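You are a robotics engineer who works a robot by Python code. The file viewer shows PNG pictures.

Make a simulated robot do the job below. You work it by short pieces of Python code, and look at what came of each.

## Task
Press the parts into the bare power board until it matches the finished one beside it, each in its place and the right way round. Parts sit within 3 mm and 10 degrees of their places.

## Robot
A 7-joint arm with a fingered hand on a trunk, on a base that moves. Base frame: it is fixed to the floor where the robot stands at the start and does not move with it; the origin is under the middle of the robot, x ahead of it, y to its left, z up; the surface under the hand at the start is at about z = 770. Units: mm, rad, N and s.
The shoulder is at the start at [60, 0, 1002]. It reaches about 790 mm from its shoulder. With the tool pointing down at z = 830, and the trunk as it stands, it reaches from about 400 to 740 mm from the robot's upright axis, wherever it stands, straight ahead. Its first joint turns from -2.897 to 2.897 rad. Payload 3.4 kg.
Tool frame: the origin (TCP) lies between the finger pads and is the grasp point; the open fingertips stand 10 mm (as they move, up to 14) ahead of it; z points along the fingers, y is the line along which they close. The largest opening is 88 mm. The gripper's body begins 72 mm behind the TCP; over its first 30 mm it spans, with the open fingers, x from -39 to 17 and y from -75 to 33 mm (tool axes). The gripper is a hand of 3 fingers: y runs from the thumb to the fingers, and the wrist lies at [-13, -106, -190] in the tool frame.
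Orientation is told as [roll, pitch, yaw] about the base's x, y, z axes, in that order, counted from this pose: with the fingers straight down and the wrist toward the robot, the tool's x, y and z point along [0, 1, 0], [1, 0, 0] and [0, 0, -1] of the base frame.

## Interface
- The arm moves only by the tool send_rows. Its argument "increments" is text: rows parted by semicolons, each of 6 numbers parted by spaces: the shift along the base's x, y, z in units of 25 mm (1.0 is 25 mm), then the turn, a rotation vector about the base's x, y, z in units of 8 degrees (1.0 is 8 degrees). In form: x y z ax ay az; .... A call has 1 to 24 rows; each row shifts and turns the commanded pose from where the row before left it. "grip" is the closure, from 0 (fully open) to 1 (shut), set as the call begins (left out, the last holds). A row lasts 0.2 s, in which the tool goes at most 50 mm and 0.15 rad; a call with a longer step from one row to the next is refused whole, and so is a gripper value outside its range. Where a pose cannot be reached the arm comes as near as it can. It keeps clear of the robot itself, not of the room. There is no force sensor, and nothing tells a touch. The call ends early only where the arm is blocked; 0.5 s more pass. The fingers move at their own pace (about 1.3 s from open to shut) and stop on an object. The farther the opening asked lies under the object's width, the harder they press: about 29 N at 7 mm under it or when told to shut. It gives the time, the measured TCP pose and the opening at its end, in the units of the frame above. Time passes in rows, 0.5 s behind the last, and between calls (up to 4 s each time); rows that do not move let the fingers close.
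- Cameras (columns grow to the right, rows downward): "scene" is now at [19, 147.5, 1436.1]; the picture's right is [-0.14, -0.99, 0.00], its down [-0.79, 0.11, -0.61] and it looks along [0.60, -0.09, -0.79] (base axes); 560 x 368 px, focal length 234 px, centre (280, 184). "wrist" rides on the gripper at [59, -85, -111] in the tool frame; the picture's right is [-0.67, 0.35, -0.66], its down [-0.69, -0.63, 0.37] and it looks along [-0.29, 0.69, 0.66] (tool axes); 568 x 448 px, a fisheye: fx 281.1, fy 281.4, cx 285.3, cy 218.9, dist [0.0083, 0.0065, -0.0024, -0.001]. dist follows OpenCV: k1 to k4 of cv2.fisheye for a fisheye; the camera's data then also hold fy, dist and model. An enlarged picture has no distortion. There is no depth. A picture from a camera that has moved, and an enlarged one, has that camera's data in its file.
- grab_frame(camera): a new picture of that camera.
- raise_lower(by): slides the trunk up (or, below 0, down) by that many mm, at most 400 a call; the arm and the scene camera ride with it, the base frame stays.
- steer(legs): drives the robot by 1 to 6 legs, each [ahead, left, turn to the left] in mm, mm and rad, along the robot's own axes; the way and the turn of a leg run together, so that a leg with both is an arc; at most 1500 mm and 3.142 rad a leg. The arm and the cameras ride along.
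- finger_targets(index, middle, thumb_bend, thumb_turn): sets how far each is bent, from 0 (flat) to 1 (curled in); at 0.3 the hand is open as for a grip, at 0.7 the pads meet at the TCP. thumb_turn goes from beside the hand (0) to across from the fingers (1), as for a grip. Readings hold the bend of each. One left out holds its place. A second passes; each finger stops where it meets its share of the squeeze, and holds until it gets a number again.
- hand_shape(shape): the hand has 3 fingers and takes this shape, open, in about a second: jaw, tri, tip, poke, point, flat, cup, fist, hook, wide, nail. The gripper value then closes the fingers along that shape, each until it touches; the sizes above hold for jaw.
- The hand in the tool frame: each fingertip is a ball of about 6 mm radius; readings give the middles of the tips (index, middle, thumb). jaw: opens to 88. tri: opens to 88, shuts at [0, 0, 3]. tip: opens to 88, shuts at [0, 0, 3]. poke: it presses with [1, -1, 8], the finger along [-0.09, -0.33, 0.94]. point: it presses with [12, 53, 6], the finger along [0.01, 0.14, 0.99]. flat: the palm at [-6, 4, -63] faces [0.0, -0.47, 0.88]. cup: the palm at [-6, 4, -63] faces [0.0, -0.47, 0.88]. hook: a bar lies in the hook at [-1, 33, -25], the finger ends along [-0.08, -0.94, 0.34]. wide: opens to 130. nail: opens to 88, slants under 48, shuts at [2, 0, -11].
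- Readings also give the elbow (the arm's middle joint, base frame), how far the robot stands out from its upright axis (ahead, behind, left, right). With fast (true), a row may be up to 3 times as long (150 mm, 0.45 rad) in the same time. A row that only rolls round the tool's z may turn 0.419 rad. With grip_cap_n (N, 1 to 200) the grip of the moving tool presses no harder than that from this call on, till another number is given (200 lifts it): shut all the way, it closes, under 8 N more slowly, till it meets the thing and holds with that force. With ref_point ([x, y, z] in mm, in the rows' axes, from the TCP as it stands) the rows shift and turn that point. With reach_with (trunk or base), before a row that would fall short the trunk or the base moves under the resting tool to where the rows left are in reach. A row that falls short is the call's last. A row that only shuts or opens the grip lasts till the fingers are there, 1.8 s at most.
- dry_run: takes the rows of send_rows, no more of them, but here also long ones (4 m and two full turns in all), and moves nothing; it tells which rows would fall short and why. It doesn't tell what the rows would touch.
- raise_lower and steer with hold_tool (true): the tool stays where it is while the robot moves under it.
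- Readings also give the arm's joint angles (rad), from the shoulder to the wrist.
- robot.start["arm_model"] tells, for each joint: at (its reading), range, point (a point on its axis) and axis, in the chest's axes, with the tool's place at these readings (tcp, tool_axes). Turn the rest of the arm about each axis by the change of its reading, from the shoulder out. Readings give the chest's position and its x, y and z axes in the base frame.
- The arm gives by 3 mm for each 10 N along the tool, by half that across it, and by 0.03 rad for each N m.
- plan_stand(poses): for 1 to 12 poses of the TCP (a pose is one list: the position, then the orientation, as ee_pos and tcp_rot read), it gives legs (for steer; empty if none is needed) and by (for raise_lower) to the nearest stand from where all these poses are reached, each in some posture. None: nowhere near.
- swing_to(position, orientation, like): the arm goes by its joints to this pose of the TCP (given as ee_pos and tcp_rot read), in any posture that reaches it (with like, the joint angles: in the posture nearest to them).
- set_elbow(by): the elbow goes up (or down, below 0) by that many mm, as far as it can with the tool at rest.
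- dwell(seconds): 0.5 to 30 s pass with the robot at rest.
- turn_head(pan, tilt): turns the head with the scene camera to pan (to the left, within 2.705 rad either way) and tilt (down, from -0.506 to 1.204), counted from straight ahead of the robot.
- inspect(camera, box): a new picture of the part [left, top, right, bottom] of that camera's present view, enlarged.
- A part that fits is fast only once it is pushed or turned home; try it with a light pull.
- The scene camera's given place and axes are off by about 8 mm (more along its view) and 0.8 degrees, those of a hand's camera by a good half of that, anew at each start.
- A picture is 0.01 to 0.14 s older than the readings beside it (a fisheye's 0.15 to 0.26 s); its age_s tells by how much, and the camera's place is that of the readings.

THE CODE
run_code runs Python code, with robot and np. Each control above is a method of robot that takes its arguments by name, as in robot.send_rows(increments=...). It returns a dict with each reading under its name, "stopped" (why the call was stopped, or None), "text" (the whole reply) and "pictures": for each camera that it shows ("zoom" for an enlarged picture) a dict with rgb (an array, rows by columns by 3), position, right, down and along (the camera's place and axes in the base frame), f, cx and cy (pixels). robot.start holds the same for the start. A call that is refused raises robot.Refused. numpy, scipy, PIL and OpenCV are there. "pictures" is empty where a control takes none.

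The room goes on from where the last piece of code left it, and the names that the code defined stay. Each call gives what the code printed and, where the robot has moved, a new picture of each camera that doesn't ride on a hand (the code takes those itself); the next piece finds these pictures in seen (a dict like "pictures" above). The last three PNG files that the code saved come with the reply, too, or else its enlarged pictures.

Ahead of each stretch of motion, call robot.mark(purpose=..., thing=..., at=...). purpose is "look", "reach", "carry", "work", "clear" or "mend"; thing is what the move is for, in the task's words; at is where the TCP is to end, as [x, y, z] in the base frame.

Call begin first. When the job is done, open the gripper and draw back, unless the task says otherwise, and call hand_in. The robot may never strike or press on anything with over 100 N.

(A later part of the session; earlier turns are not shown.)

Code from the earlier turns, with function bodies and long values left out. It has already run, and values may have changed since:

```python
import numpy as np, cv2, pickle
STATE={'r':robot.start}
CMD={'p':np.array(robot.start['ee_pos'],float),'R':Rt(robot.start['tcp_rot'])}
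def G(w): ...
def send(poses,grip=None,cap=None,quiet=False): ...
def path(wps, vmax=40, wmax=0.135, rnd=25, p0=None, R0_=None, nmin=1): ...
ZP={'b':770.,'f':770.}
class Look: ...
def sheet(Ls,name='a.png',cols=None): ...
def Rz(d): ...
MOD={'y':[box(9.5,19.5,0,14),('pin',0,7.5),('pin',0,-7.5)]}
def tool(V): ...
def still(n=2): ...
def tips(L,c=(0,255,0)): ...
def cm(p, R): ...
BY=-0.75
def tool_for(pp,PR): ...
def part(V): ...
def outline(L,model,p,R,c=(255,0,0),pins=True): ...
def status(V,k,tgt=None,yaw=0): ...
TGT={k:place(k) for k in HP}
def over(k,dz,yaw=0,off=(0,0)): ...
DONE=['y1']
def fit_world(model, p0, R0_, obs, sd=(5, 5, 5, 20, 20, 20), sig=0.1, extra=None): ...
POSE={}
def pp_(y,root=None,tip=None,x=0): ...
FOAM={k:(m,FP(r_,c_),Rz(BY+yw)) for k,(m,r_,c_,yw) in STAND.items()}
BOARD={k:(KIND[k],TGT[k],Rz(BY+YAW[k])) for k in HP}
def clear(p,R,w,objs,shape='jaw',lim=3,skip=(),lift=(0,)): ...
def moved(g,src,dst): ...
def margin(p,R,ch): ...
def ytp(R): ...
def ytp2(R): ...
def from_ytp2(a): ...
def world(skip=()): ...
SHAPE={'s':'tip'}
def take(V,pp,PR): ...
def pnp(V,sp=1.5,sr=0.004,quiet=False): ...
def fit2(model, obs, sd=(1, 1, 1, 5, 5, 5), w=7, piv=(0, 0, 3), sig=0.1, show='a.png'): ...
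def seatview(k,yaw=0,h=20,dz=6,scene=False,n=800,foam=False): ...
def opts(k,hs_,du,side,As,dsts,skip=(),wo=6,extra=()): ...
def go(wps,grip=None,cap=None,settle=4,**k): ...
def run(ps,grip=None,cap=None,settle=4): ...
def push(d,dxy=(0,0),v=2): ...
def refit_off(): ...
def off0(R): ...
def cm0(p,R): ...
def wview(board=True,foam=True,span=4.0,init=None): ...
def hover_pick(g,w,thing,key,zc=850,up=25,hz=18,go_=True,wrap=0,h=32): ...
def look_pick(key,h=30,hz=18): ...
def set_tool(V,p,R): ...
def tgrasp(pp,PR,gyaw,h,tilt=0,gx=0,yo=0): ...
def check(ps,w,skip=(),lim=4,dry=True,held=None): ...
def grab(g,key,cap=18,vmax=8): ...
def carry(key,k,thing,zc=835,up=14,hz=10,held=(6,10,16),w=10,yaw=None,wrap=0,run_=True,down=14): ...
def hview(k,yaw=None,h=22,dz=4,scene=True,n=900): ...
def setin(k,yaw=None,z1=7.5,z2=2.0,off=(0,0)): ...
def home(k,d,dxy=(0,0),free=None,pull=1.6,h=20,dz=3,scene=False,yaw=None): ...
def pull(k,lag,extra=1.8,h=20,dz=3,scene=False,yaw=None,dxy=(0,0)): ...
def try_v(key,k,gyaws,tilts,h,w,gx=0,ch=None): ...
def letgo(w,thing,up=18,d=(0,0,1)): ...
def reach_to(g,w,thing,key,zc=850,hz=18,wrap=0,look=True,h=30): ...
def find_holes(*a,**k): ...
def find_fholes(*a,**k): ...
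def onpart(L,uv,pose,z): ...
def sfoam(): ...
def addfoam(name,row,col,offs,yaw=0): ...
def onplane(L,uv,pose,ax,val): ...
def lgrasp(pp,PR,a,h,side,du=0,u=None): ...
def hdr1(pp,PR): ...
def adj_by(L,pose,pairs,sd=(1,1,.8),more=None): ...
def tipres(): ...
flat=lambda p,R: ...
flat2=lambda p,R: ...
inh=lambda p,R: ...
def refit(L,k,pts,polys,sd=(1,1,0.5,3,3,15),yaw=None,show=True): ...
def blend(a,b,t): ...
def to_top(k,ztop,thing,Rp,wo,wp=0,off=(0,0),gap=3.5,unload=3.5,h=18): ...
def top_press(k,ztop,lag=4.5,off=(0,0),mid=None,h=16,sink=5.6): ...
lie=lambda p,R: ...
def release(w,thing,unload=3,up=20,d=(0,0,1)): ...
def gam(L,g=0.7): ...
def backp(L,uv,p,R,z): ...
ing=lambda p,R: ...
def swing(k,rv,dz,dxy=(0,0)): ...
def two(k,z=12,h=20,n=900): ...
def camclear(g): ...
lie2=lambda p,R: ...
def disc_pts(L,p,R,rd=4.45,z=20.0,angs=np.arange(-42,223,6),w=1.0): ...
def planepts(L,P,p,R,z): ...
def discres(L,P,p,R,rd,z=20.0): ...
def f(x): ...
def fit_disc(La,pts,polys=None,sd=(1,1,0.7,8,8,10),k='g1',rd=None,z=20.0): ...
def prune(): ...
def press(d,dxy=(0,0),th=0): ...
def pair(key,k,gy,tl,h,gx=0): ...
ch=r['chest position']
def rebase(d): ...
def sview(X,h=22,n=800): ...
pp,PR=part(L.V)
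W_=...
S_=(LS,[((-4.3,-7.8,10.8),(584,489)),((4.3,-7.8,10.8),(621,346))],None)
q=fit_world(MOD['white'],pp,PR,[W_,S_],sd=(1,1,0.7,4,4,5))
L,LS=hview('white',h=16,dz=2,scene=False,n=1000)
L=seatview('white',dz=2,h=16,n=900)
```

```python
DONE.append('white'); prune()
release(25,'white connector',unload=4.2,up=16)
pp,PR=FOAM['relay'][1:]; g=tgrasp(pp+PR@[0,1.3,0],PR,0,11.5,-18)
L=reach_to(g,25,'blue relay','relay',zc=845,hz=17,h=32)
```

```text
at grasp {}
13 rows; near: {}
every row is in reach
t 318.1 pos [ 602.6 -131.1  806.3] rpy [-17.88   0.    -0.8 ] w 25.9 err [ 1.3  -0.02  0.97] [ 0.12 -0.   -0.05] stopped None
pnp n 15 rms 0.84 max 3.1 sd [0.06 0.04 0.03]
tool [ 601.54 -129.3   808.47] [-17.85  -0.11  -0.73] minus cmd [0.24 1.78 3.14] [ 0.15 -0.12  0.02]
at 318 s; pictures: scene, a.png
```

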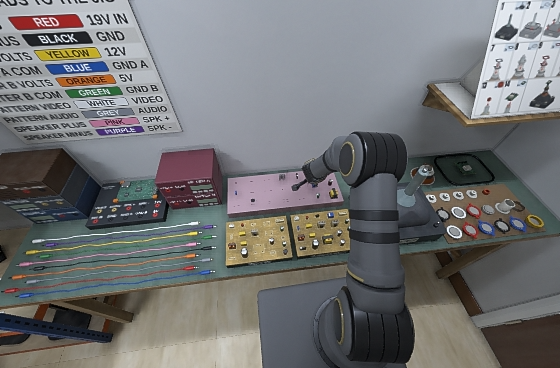

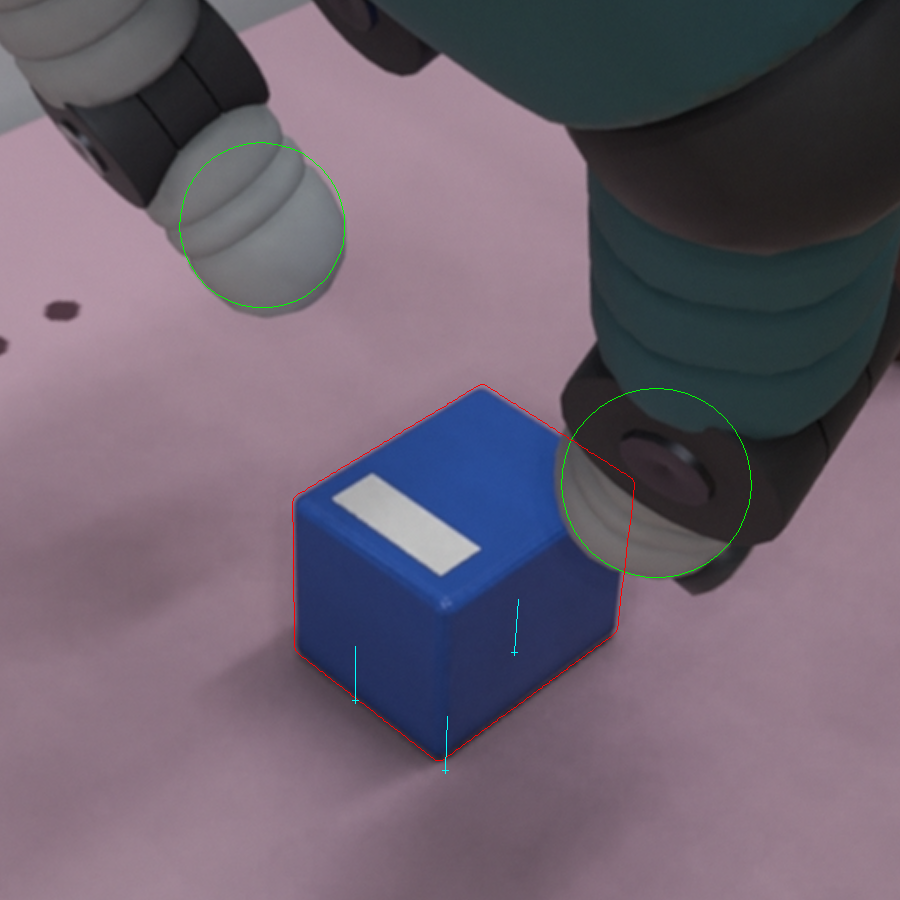

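```python
RB=planepts(L,np.array([(333,498),(372,473),(481,548),(440,576)],float),*FOAM['relay'][1:],16.05); print(RB)
Lg=grab(g,'relay',cap=24)
if carry('relay','relay','blue relay',held=(8,10,16),w=13,up=14,zc=840,hz=10,down=14): L,LS=hview('relay',h=22,dz=5,scene=True)
addfoam('re',1,5,[(5,6),(-5,6),(0,-7)])
```

```text
[[ 5.59  7.9  16.05]
 [ 5.68  3.95 16.05]
 [-5.35  3.91 16.05]
 [-5.4   8.03 16.05]]
t 319.4 pos [ 601.8 -132.7  790.3] rpy [-18.39   0.17  -0.92] w 25.9 err [ 1.73 -1.13  2.29] [-0.24  0.06 -0.15] stopped None
t 321.6 pos [ 602.  -132.5  790.1] rpy [-18.39   0.17  -0.8 ] w 10.2 err [ 1.93 -0.93  2.09] [-0.24  0.06 -0.03] stopped None
[[0.4, 10.2, 3.4], [-6.8, -2.6, -47.5], [1.0, -11.7, 2.0]] [0.66, 1.0, 0.63, 1.0]
pnp n 14 rms 1.10 max 3.6 sd [0.05 0.03 0.02]
tool [ 600.42 -129.71  791.28] [-18.32  -0.01  -0.71] minus cmd [0.34 1.86 3.27] [-0.17 -0.12  0.05]
in hand [ 2.66 -0.1  14.28]
seat [462.22  76.21 786.36] [ -0.71  -0.01 -18.32] {}
12 rows; near: {'held-foam': (0, -0.3)}
every row is in reach
t 324.9 pos [464.3  76.3 795. ] rpy [-18.39   0.17  -0.92] w 10.2 err [1.1  1.38 1.45] [-0.07  0.18 -0.2 ] stopped None
[[1.2, 9.6, 3.0], [-6.8, -2.3, -48.9], [0.7, -12.4, 2.1]]
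pnp n 16 rms 0.57 max 2.0 sd [0.04 0.05 0.03]
tool [462.41  77.06 796.37] [-18.38  -0.03  -0.75] minus cmd [-0.79  2.14  2.82] [-0.06 -0.02 -0.04]
part-target [ 0.19  0.84 10.01] tips [0.2  0.83 4.01] rot [-0.06 -0.02 -0.04]
pnp n 20 rms 0.19 max 0.7 sd [1.   0.87 0.4 ]
at 325 s; pictures: scene, c.png, a.png
```

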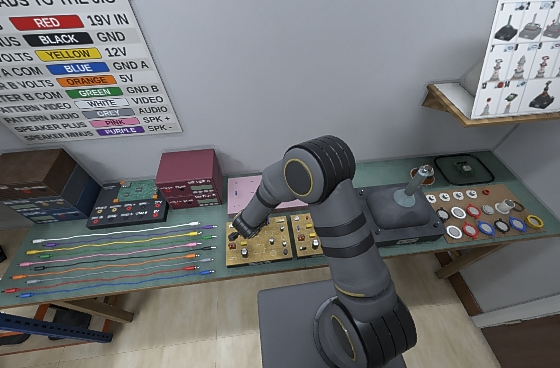

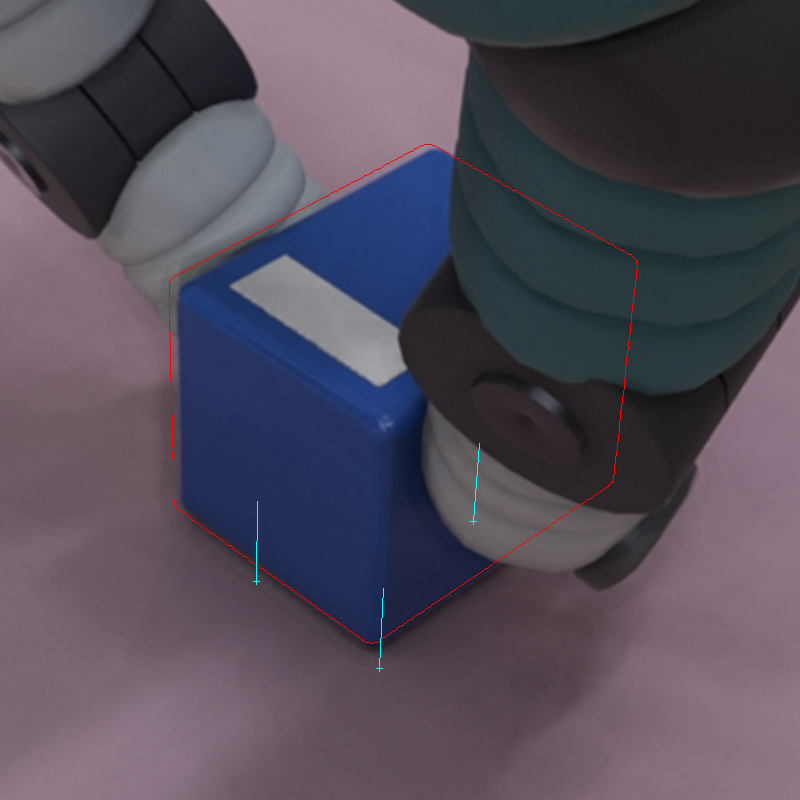

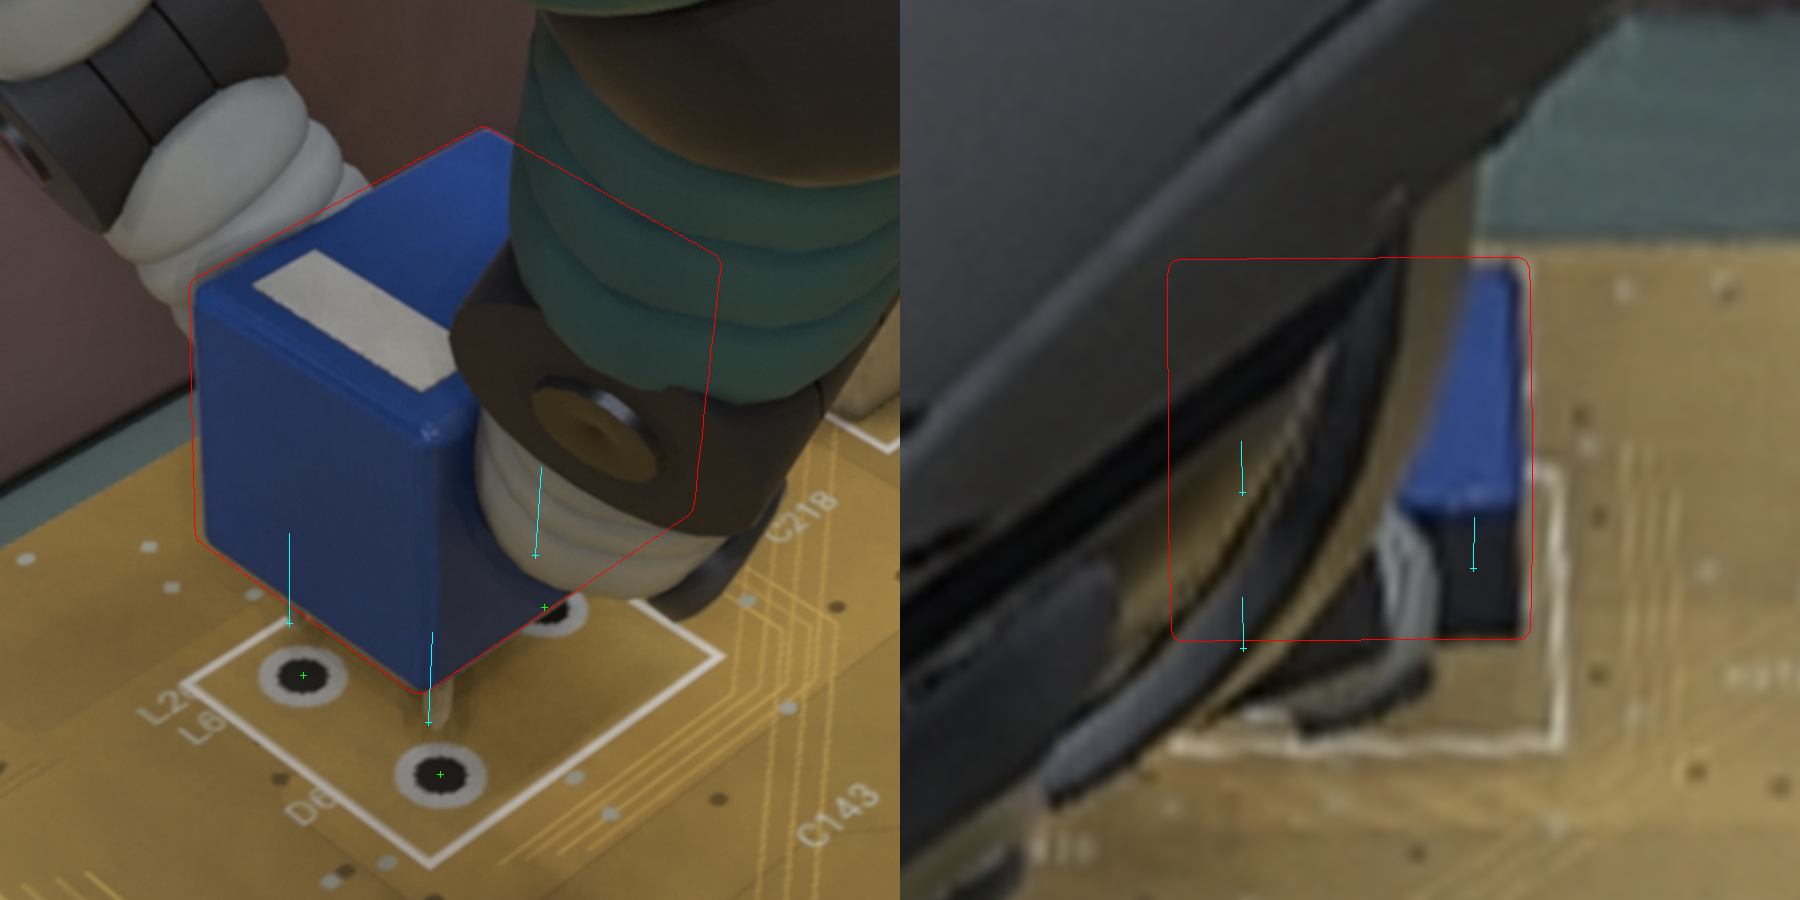

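```python
q=refit(L,'relay',[(RB[0],(252,286)),(RB[1],(315,249)),(RB[3],(422,392)),((-5,6,-6),(437,730)),((5,6,-6),(300,629))],[[(197,320),(204,520)],[(225,556),(400,680)],[(460,668),(560,600)],[(385,180),(470,134)]],sd=(1,1,0.6,4,4,4),show=False)
go([over('relay',7.8)],vmax=3,wmax=0.05); L,LS=hview('relay',h=20,dz=4,scene=False,n=1000)
```

```text
p [462.11  74.66 781.77] z [0.02 0.01 1.  ] y [ 0.02  1.   -0.01] rms 0.65 sd [0.29 0.26 0.32 0.33 0.34 0.47]
in hand [ 2.32 -0.28 14.61]
part-target [0.01 0.41 9.8 ] tips [-0.09  0.33  3.8 ] rot [-0.69  0.91 -0.24]
t 326.4 pos [465.4  74.9 791.4] rpy [-17.88  -0.57  -0.4 ] w 10.2 err [ 2.45  0.56 -0.18] [-0.26  0.34  0.08] stopped None
pnp n 16 rms 0.55 max 2.1 sd [0.04 0.05 0.03]
tool [462.05  76.66 794.66] [-17.9   -0.71  -0.25] minus cmd [-0.91  2.32  3.08] [-0.28  0.2   0.23]
part-target [-0.17  0.12  8.07] tips [-0.19  0.1   2.07] rot [-0.22  0.22  0.27]
at 326 s; pictures: scene, a.png
```

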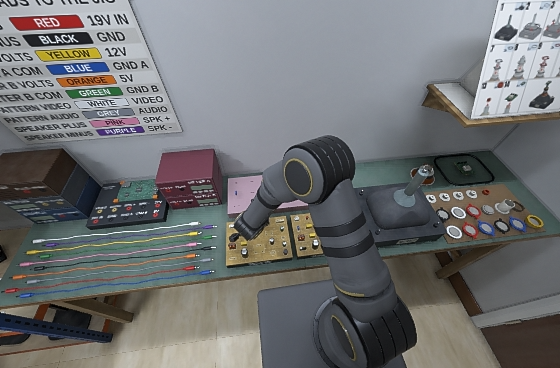

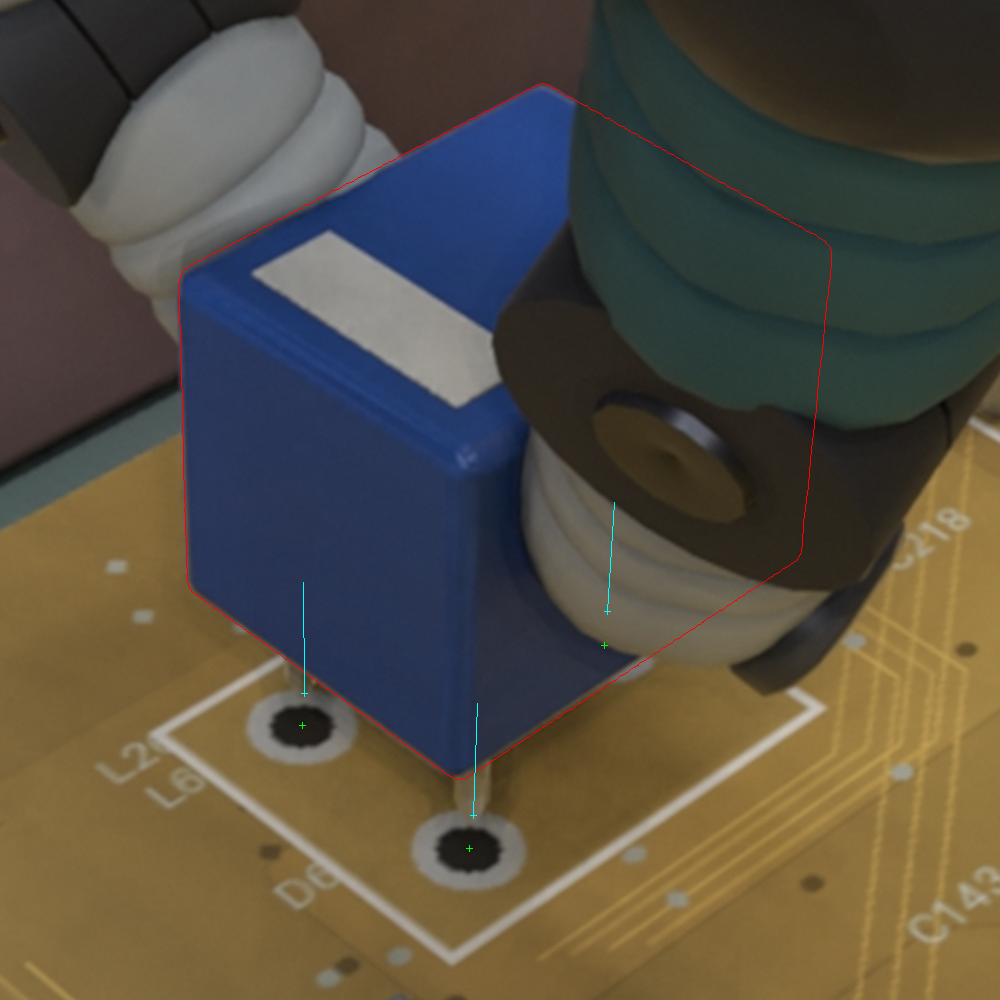

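```python
robot.mark(purpose='work',thing='blue relay',at=list(tool_for(TGT['relay'],Rz(BY))[0]))
a=over('relay',6.8); b=(a[0]+[0.4,0.1,-12.3],a[1])
r=run([a]+path([b],vmax=2,p0=a[0],R0_=a[1])); print(r['fingertips'])
L=seatview('relay',dz=4,h=21,n=1000); print('lag',(tool(L.V)[0]-CMD['p'])[2]-2.9)
```

```text
t 329.1 pos [465.   74.6 783.4] rpy [-17.48  -0.97  -0.86] w 10.4 err [1.53 0.34 5.38] [-0.08  0.16 -0.1 ] stopped None
[[1.2, 9.6, 3.0], [-6.8, -2.3, -48.9], [-1.4, -12.4, 3.2]]
pnp n 14 rms 0.51 max 1.5 sd [0.03 0.04 0.03]
tool [462.72  76.23 784.83] [-17.49  -1.13  -0.8 ] minus cmd [-0.76  1.97  6.81] [-0.1   0.   -0.05]
part-target [ 0.59 -0.21 -1.78] tips [ 0.61 -0.19 -7.78] rot [ 0.18 -0.2  -0.28]
lag 3.9052241979893325
at 329 s; pictures: scene, a.png
```

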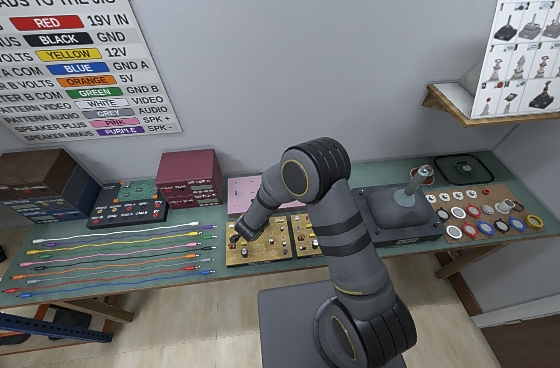

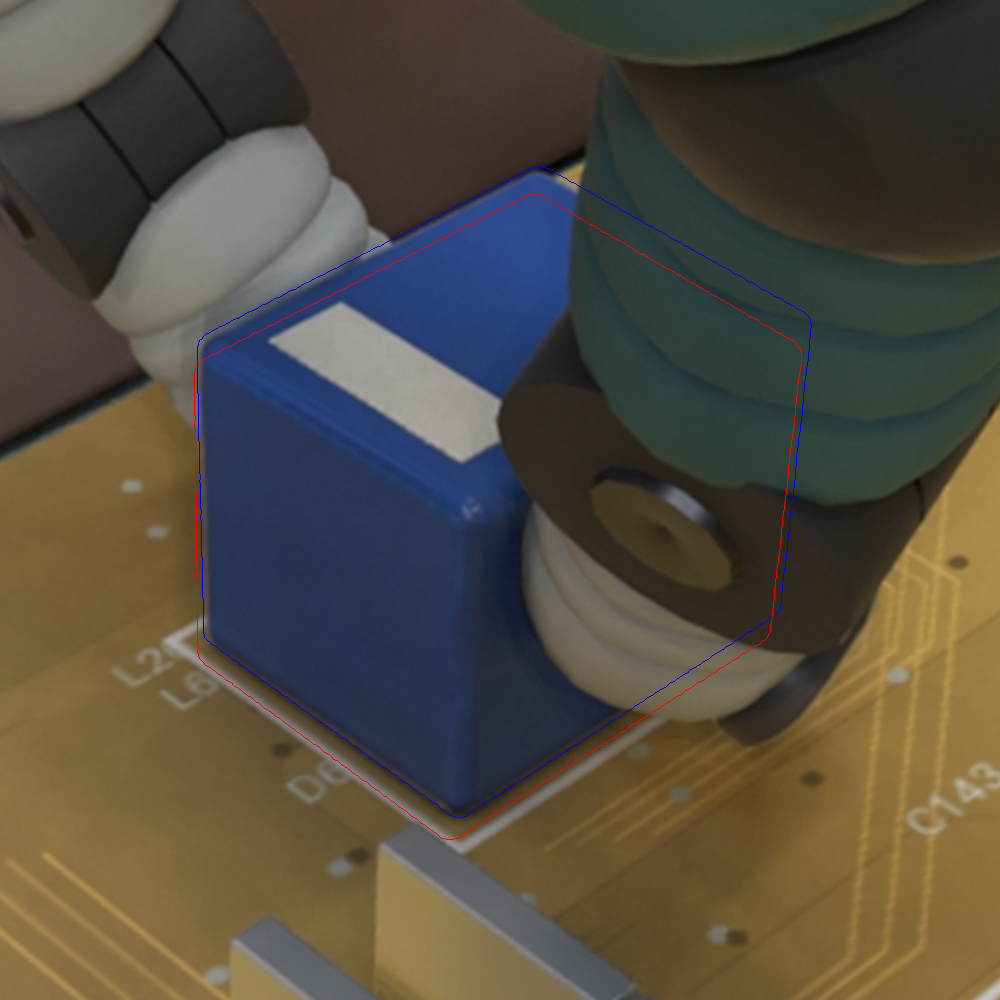

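```python
send([(CMD['p']-[0,0,1.0],CMD['R'])]*2,quiet=True)
DONE.append('relay'); prune()
pose=FOAM['ntcL'][1:]
for a in (42,46,50):
    g=lgrasp(*pose,a,9.3,1,3); g2=moved(g,pose,BOARD['ntc'][1:]); print(a,camclear(g),clear(*g,24,world(['ntcL']),'tip',3),clear(*g2,20,world(['ntcL']),'tip',4),np.round(margin(*g2,ch)[:2],2))
release(24,'blue relay',unload=4.2,up=16)
g=lgrasp(*pose,46,9.3,1,3)
L=reach_to(g,24,'black disc thermistor','ntcL',zc=835,hz=13,h=26)
```

```text
42 {} {'foam': -0.5} {'board': 2.5} [0.   0.43]
46 {} {'foam': -0.5} {'board': 2.6} [0.   0.55]
50 {} {'foam': -0.4} {'board': 2.6} [0.   0.63]
at grasp {'foam': -0.5}
7 rows; near: {}
every row is in reach
t 333.6 pos [566.  119.3 796.7] rpy [-44.98   0.06   5.5 ] w 23.5 err [1.56 0.9  1.4 ] [ 0.01  0.06 -0.09] stopped None
pnp n 30 rms 0.66 max 2.3 sd [0.02 0.02 0.02]
tool [562.75 120.58 798.86] [-45.02  -0.04   5.63] minus cmd [-1.69  2.18  3.57] [-0.03 -0.05  0.03]
at 334 s; pictures: scene, a.png
```

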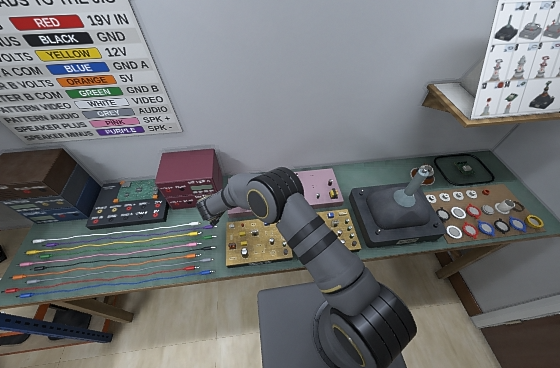

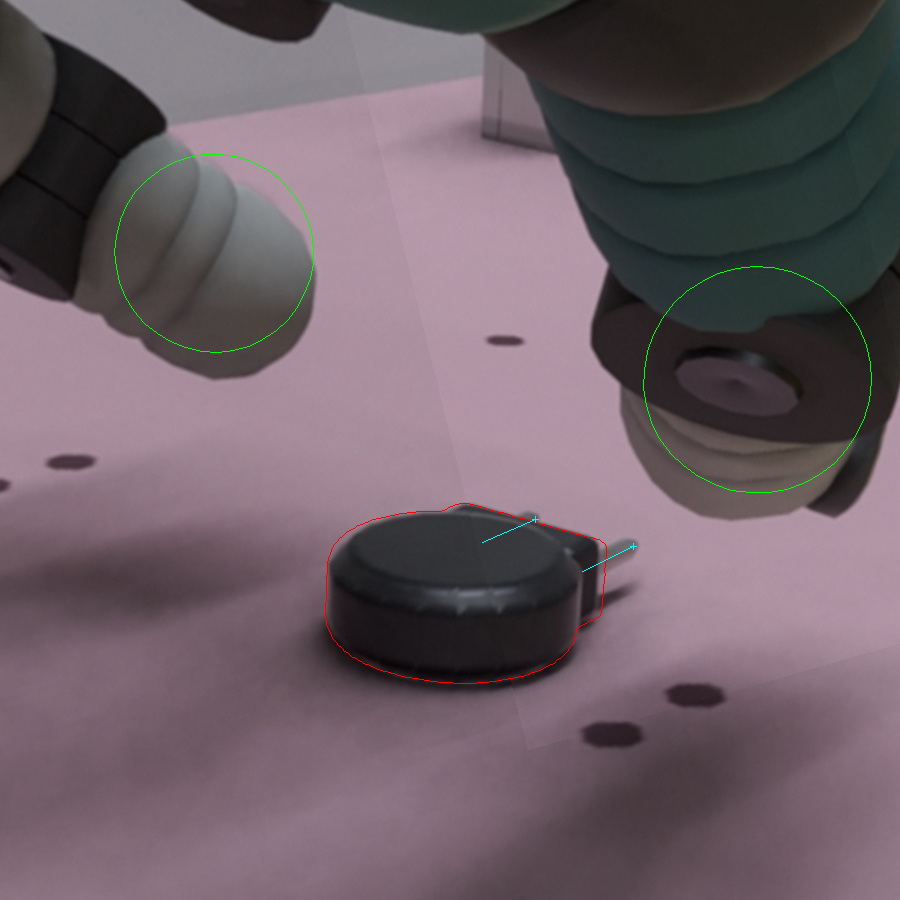

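```python
g=lgrasp(*pose,46,9.2,1,2.8); print(g[0]+g[1]@[0.4,0,2.8])
Lg=grab(g,'ntcL',cap=12,vmax=5); print(tool(Lg.V)[0]+g[1]@[0.4,0,2.8])
```

```text
[563.65 118.04 782.73]
t 334.9 pos [566.2 117.8 784.5] rpy [-45.09   0.06   5.39] w 23.0 err [1.03 0.25 3.08] [-0.14  0.   -0.18] stopped None
t 336.7 pos [567.5 117.3 786. ] rpy [-45.09  -0.06   5.39] w 7.8 err [ 2.33 -0.25  4.58] [-0.13 -0.11 -0.18] stopped None
[[0.8, 5.9, 1.5], [-7.3, -2.8, -45.6], [-1.9, -6.2, 0.5]] [0.7, 0.98, 0.67, 1.0]
pnp n 28 rms 0.62 max 2.4 sd [0.02 0.02 0.02]
tool [565.01 119.83 787.34] [-45.05  -0.18   5.59] minus cmd [-0.16  2.29  5.92] [-0.07 -0.23  0.03]
in hand [-2.27 -1.55 12.99]
[565.18 118.14 785.08]
at 337 s; pictures: scene, c.png
```

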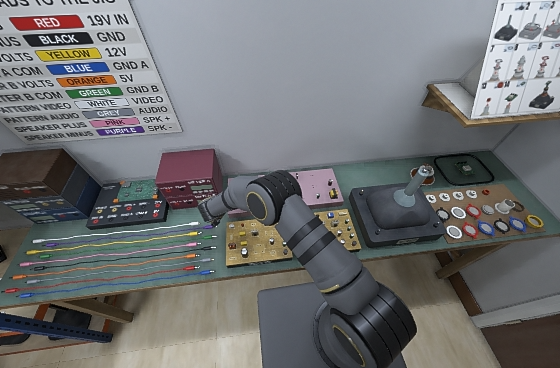

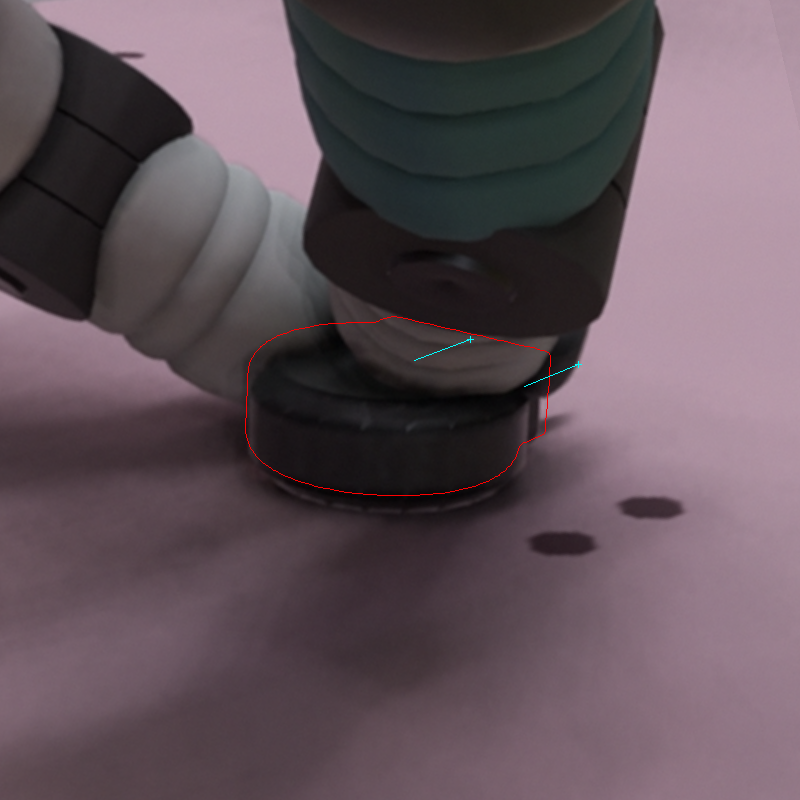

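```python
g=lgrasp(*pose,28,9.0,1,3)
robot.mark(purpose='mend',thing='black disc thermistor (grip slipped over it)',at=list(g[0]+[0,0,16]))
go([(CMD['p']+[0,0,9],CMD['R']),cm0(g[0]+[0,0,17],g[1])],vmax=8,wmax=0.1,settle=1)
r=robot.hand_shape(shape='nail'); STATE['r']=r; print(r['text'])
r=send(still(4),grip=G(26),cap=5); print(r['fingertips'],r['bend'])
V=wview(); L=Look(V,(tool(V)[0]+pose[0]+pose[1]@[0,0,8])/2,h=30,n=1100); tips(L); outline(L,MOD['ntc'],*pose); sheet([L])
```

```text
t 338.7 pos [565.9 118.3 802.4] rpy [-27.04   0.34   5.67] w 0.0 err [1.36 0.88 2.65] [-0.09  0.34  0.08] stopped None
clock: 339.6
ee_pos: [565.9, 118.3, 802.4]
tcp_rot: [-0.472, 0.006, 0.099]
gripper_width: 81.9
shape: nail
bend: [0.32, 0.94, 0.32, 0.98]
fingertips: [[-0.2, 46.5, 3.1], [-8.2, -3.2, -39.8], [-1.1, -46.7, 1.6]]
joint angles: [-0.319, 0.979, 0.37, 1.59, 1.531, -0.878, -1.623]
elbow: [314.1, 16.7, 1201.4]
trunk travel left (down, up): [-556.0, 34.0]
robot x, y, heading: [38.1, -67.7, 0.001]
stands out: [586.0, 270.0, 310.0, 272.0]
chest position: [35.0, -68.1, 1083.0]
chest axes: [[1.0, 0.0, 0.0], [0.0, 1.0, -0.001], [0.0, 0.001, 1.0]]
head pan, tilt: [-0.14, 0.92]
t 341.8 pos [565.9 118.3 802.4] rpy [-27.04   0.34   5.67] w 26.0 err [1.36 0.88 2.65] [-0.09  0.34  0.08] stopped None
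[[1.7, 19.4, -10.7], [-8.1, -3.0, -38.5], [0.9, -20.1, -10.1]] [0.7, 0.93, 0.5, 1.0]
pnp n 29 rms 0.56 max 2.6 sd [0.03 0.03 0.02]
tool [563.68 119.62 803.23] [-26.98   0.18   5.7 ] minus cmd [-0.86  2.2   3.48] [-0.01  0.18  0.11]
at 342 s; pictures: scene, a.png
```

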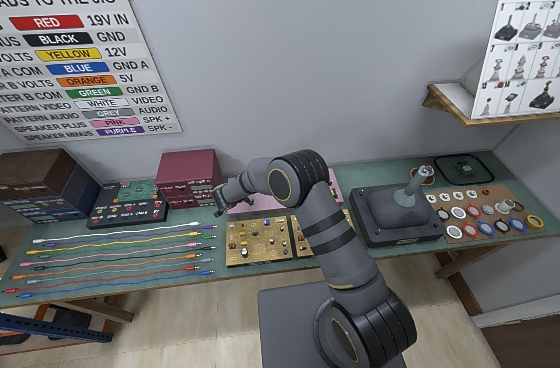

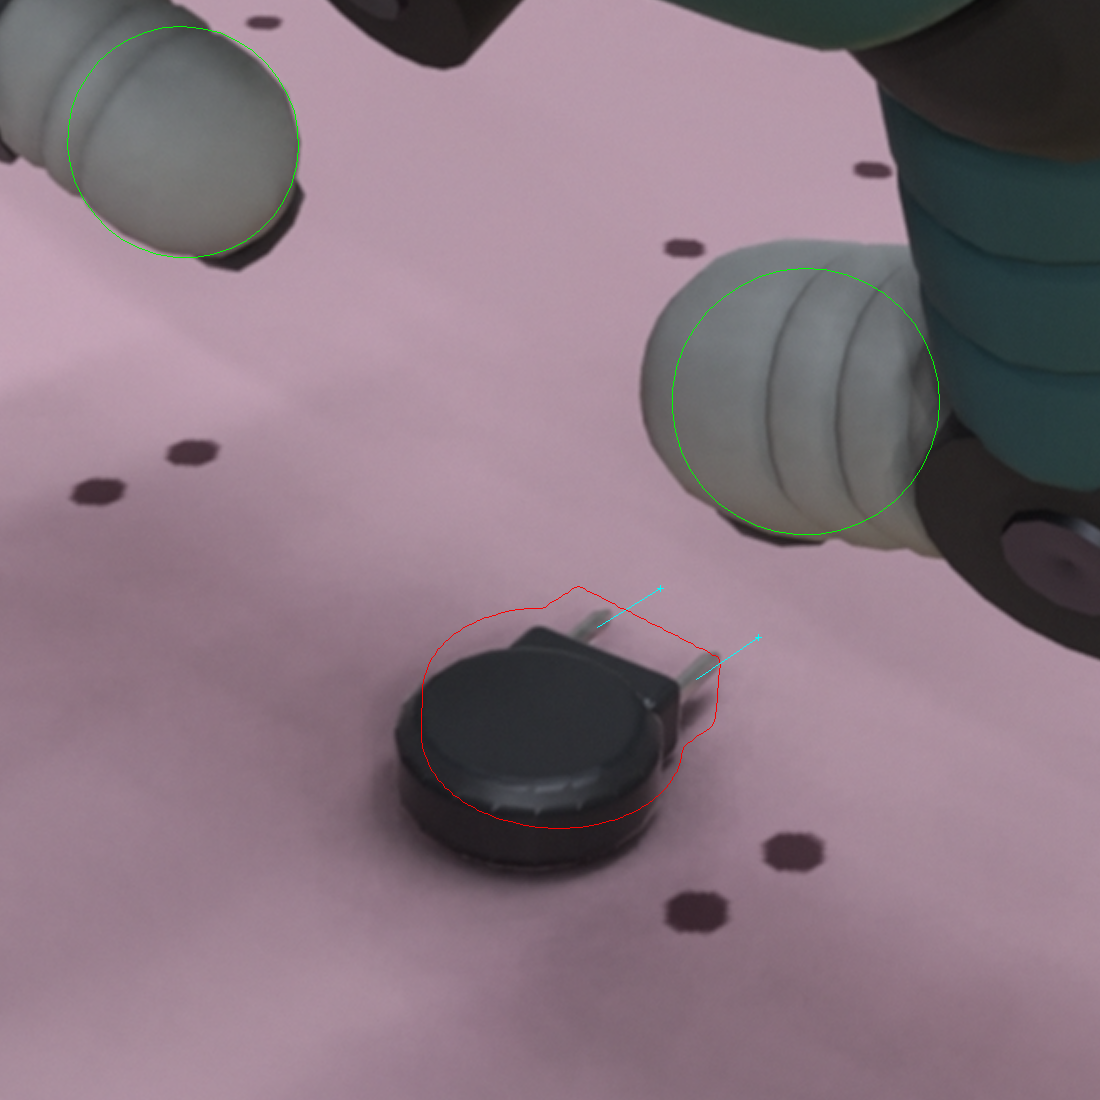

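```python
L.reset()
flat3=lambda p,R: np.r_[(p[2]-779.8)/0.15,R[2,1]/0.01,(R[2,2]-0.01)/0.015]
q=fit_world(MOD['ntc'],pose[0]+[0,3.5,0],pose[1],[(L,pp_(3.75,tip=(609,612))+pp_(-3.75,tip=(718,655)),[[(397,735),(415,692),(455,660),(500,648)],[(550,630),(670,679)],[(400,790),(430,835),(480,862),(540,871),(600,860),(645,828)]])],sd=(4,4,1,3,3,10),extra=flat3)
pose=q; FOAM['ntcL']=('ntc',*q); POSE['ntc']=q
L.reset(); outline(L,MOD['ntc'],*q)
tp,tR=tool(V); L2=Look(V,tp+tR@[0,-5,-15],h=50,n=1100); tips(L2); gam(L2,0.6).save('b.png'); sheet([L])
```

```text
p [563.89 112.57 779.76] z [-0.25  0.97  0.01] y [ 0.97  0.25 -0.  ] rms 0.68 sd [0.17 0.17 0.15 0.49 0.53 0.71]
at 342 s; pictures: b.png, a.png
```

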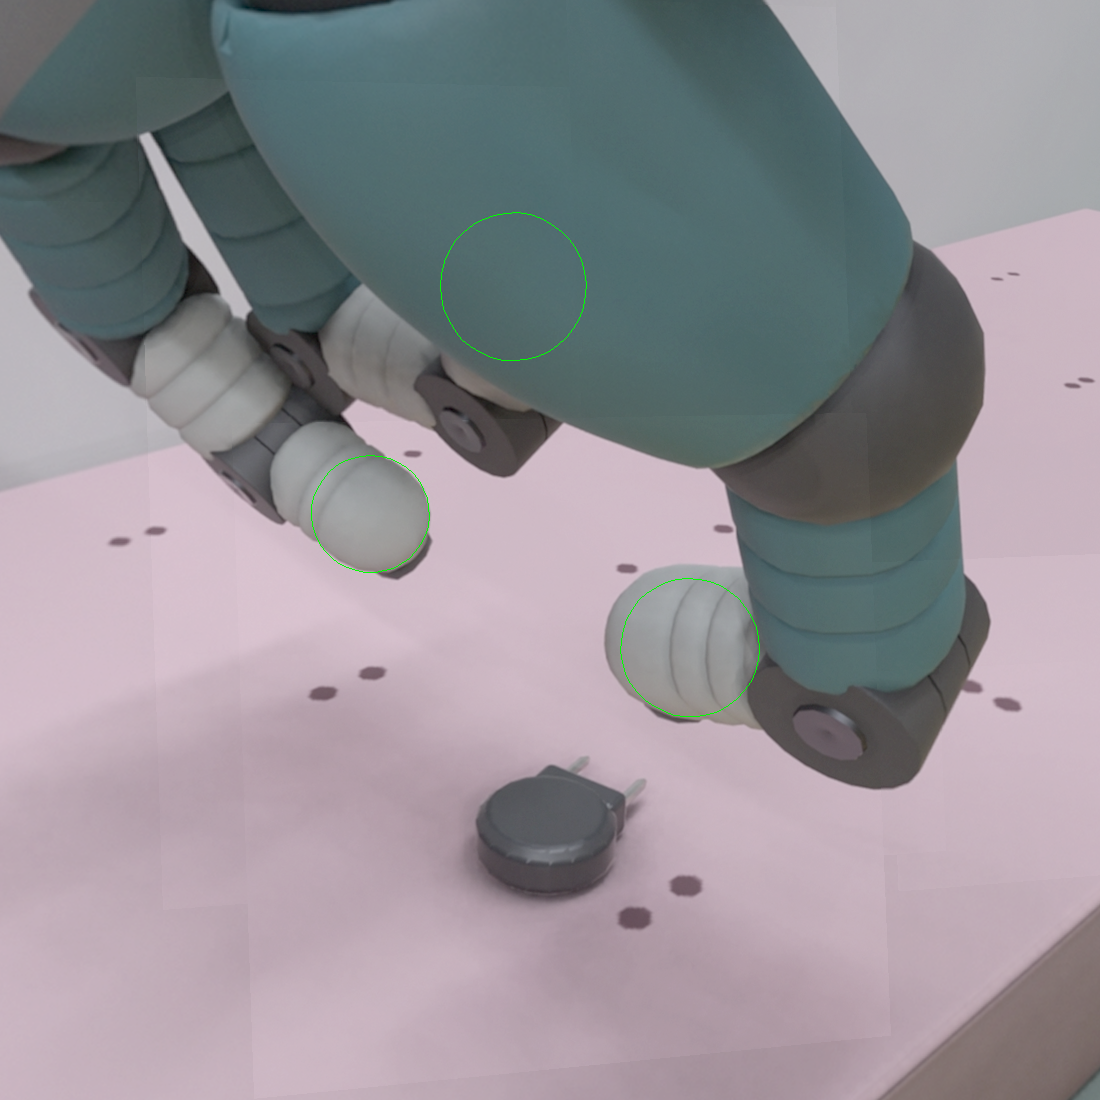

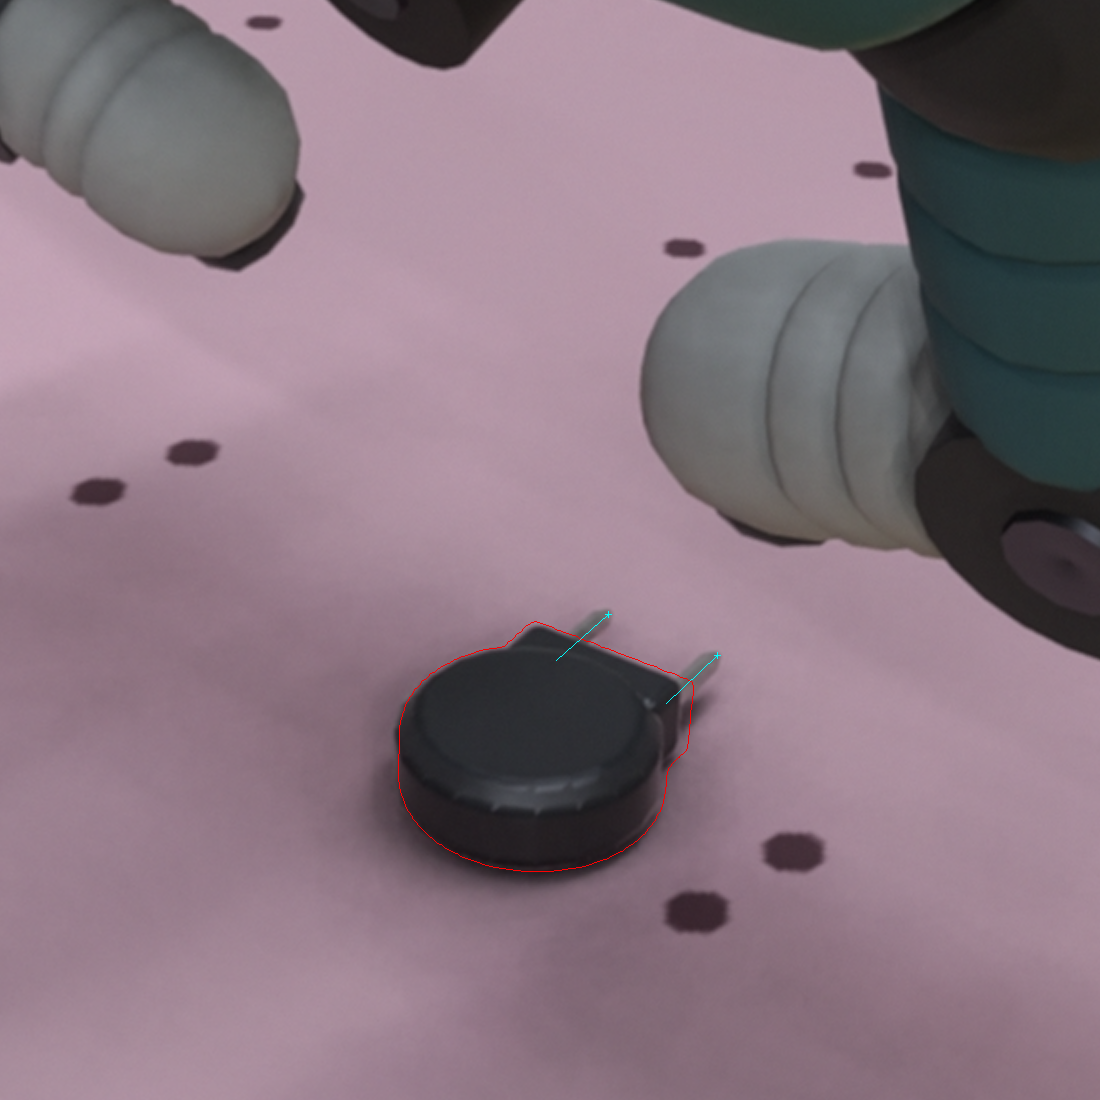

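```python
SHAPE['s']='tip'
R_=lgrasp(*pose,28,9,1,3)[1]; mid=np.array([1.3,-0.3,-10.4])
c=pose[0]+pose[1]@[0,0,8.6]; c[2]=ZP['f']+5.3
g=(c-R_@mid,R_); print(g[0],ytp2(R_))
robot.mark(purpose='reach',thing='black disc thermistor',at=list(g[0]))
a=cm(g[0]+[0,0,10],R_); b=cm(*g)
go([a,b],vmax=7,rnd=6,settle=3)
V=wview(); tp,tR=tool(V); print('tips z',[(tp+tR@t)[2]-ZP['f'] for t in V.tips[[0,2]]])
L=Look(V,c,h=24,n=1100); outline(L,MOD['ntc'],*pose); tips(L); gam(L,0.7).save('a.png')
```

```text
[563.51 115.26 773.53] [ 14.34   0.   -27.18]
t 343.8 pos [567.7 113.6 772.2] rpy [-27.44  -0.23  14.04] w 26.1 err [3.33 0.54 2.15] [-0.21 -0.11 -0.2 ] stopped None
pnp n 22 rms 0.51 max 2.6 sd [0.02 0.02 0.02]
tool [563.62 115.51 774.9 ] [-27.33  -0.3   14.09] minus cmd [-0.76  2.45  4.85] [-0.09 -0.15 -0.15]
tips z [np.float64(6.883115149275113), np.float64(7.920481723891612)]
at 344 s; pictures: scene, a.png
```

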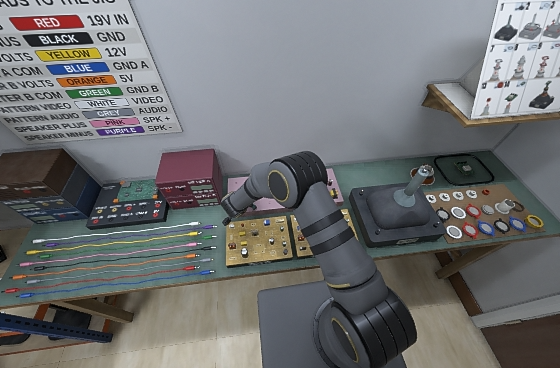

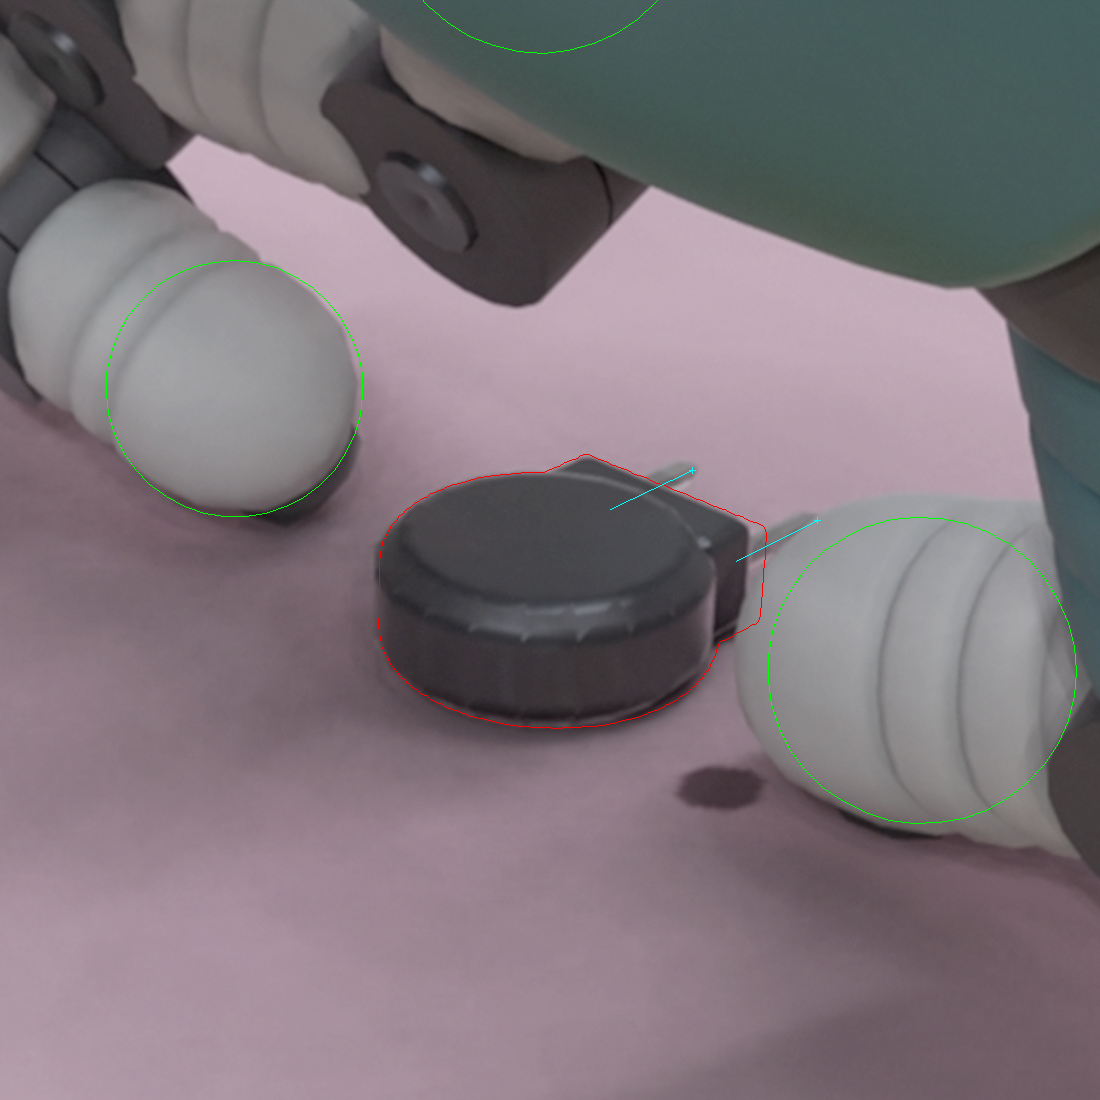

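```python
send(still(1),grip=1,cap=5,quiet=True); r=send(still(3)); print(r['fingertips'],r['bend'])
V=wview(); tp,tR=tool(V); print('tips z',[(tp+tR@t)[2]-ZP['f'] for t in V.tips[[0,2]]])
L=Look(V,c,h=20,n=1100); outline(L,MOD['ntc'],*pose); gam(L,0.6).save('a.png')
```

```text
t 345.8 pos [566.4 113.1 772.1] rpy [-27.44  -0.23  14.04] w 18.1 err [2.03 0.04 2.05] [-0.21 -0.11 -0.2 ] stopped None
[[2.0, 13.8, -12.2], [-8.3, -3.8, -41.6], [1.5, -11.1, -13.1]] [0.73, 0.95, 0.5, 1.0]
pnp n 23 rms 0.49 max 2.7 sd [0.02 0.02 0.02]
tool [564.71 115.68 775.17] [-27.34  -0.44  14.08] minus cmd [0.34 2.62 5.12] [-0.06 -0.29 -0.16]
tips z [np.float64(8.302999026351586), np.float64(9.139970283944763)]
at 346 s; pictures: scene, a.png
```

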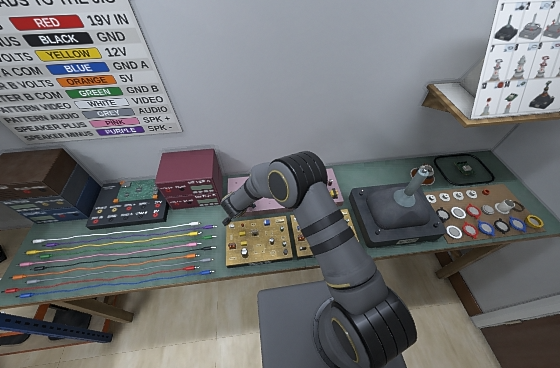

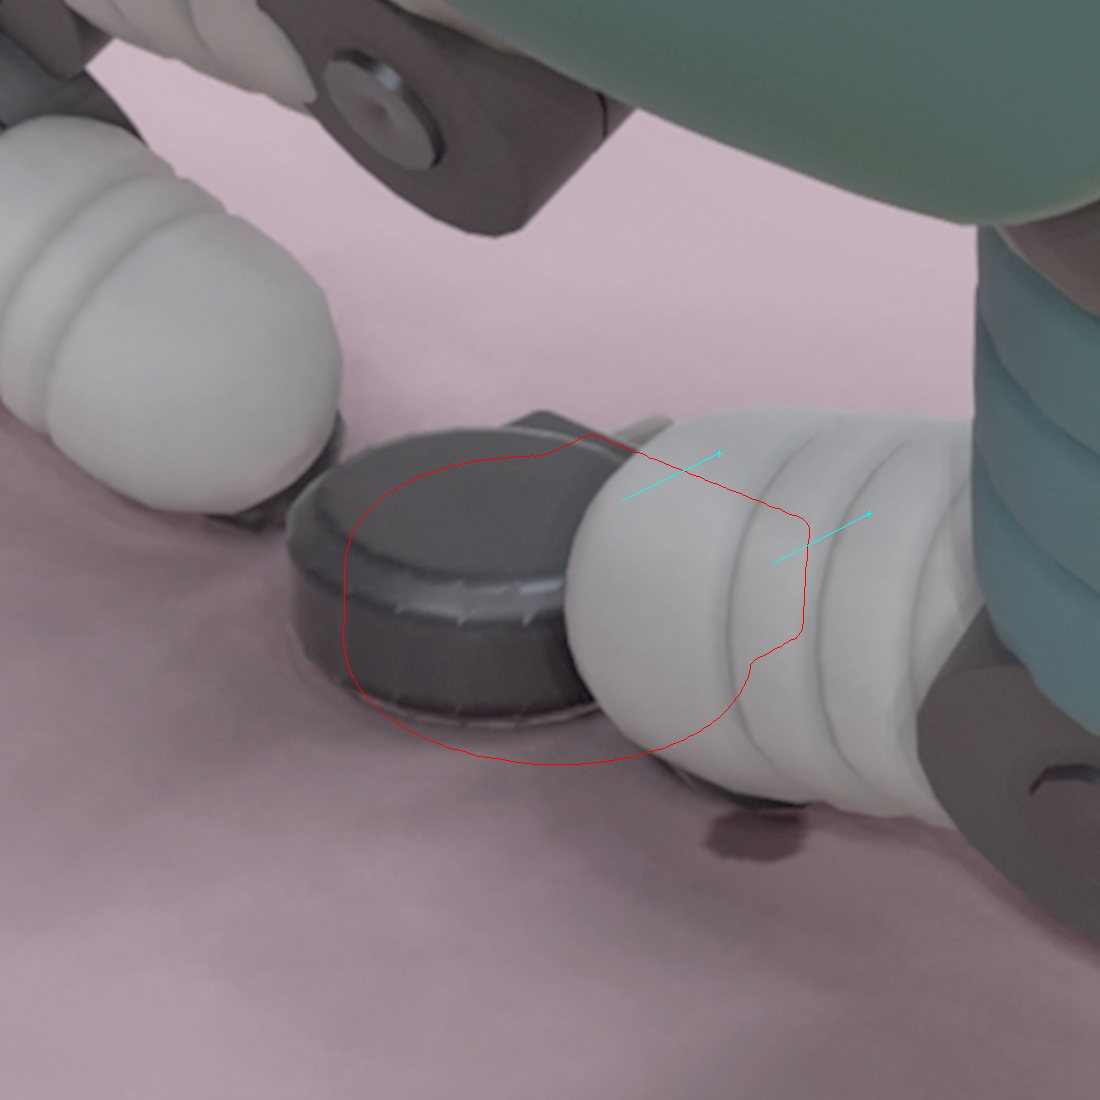

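```python
r=send(still(3)); print(r['fingertips'],r['bend'])
V=wview(); tp,tR=tool(V); print('tips z',[(tp+tR@t)[2]-ZP['f'] for t in V.tips[[0,2]]])
L=Look(V,c,h=20,n=1100); outline(L,MOD['ntc'],*pose); gam(L,0.6).save('a.png')
```

```text
t 346.9 pos [566.2 113.3 772.6] rpy [-27.44  -0.11  13.92] w 13.7 err [1.83 0.24 2.55] [-0.24  0.   -0.31] stopped None
[[2.4, 12.4, -10.5], [-8.2, -2.2, -47.3], [1.5, -10.3, -11.7]] [0.73, 0.99, 0.5, 1.0]
pnp n 23 rms 0.50 max 2.4 sd [0.02 0.02 0.02]
tool [563.31 115.59 774.48] [-27.32  -0.25  14.06] minus cmd [-1.06  2.53  4.43] [-0.08 -0.1  -0.18]
tips z [np.float64(5.876092918571317), np.float64(7.2564352132008025)]
at 347 s; pictures: scene, a.png
```

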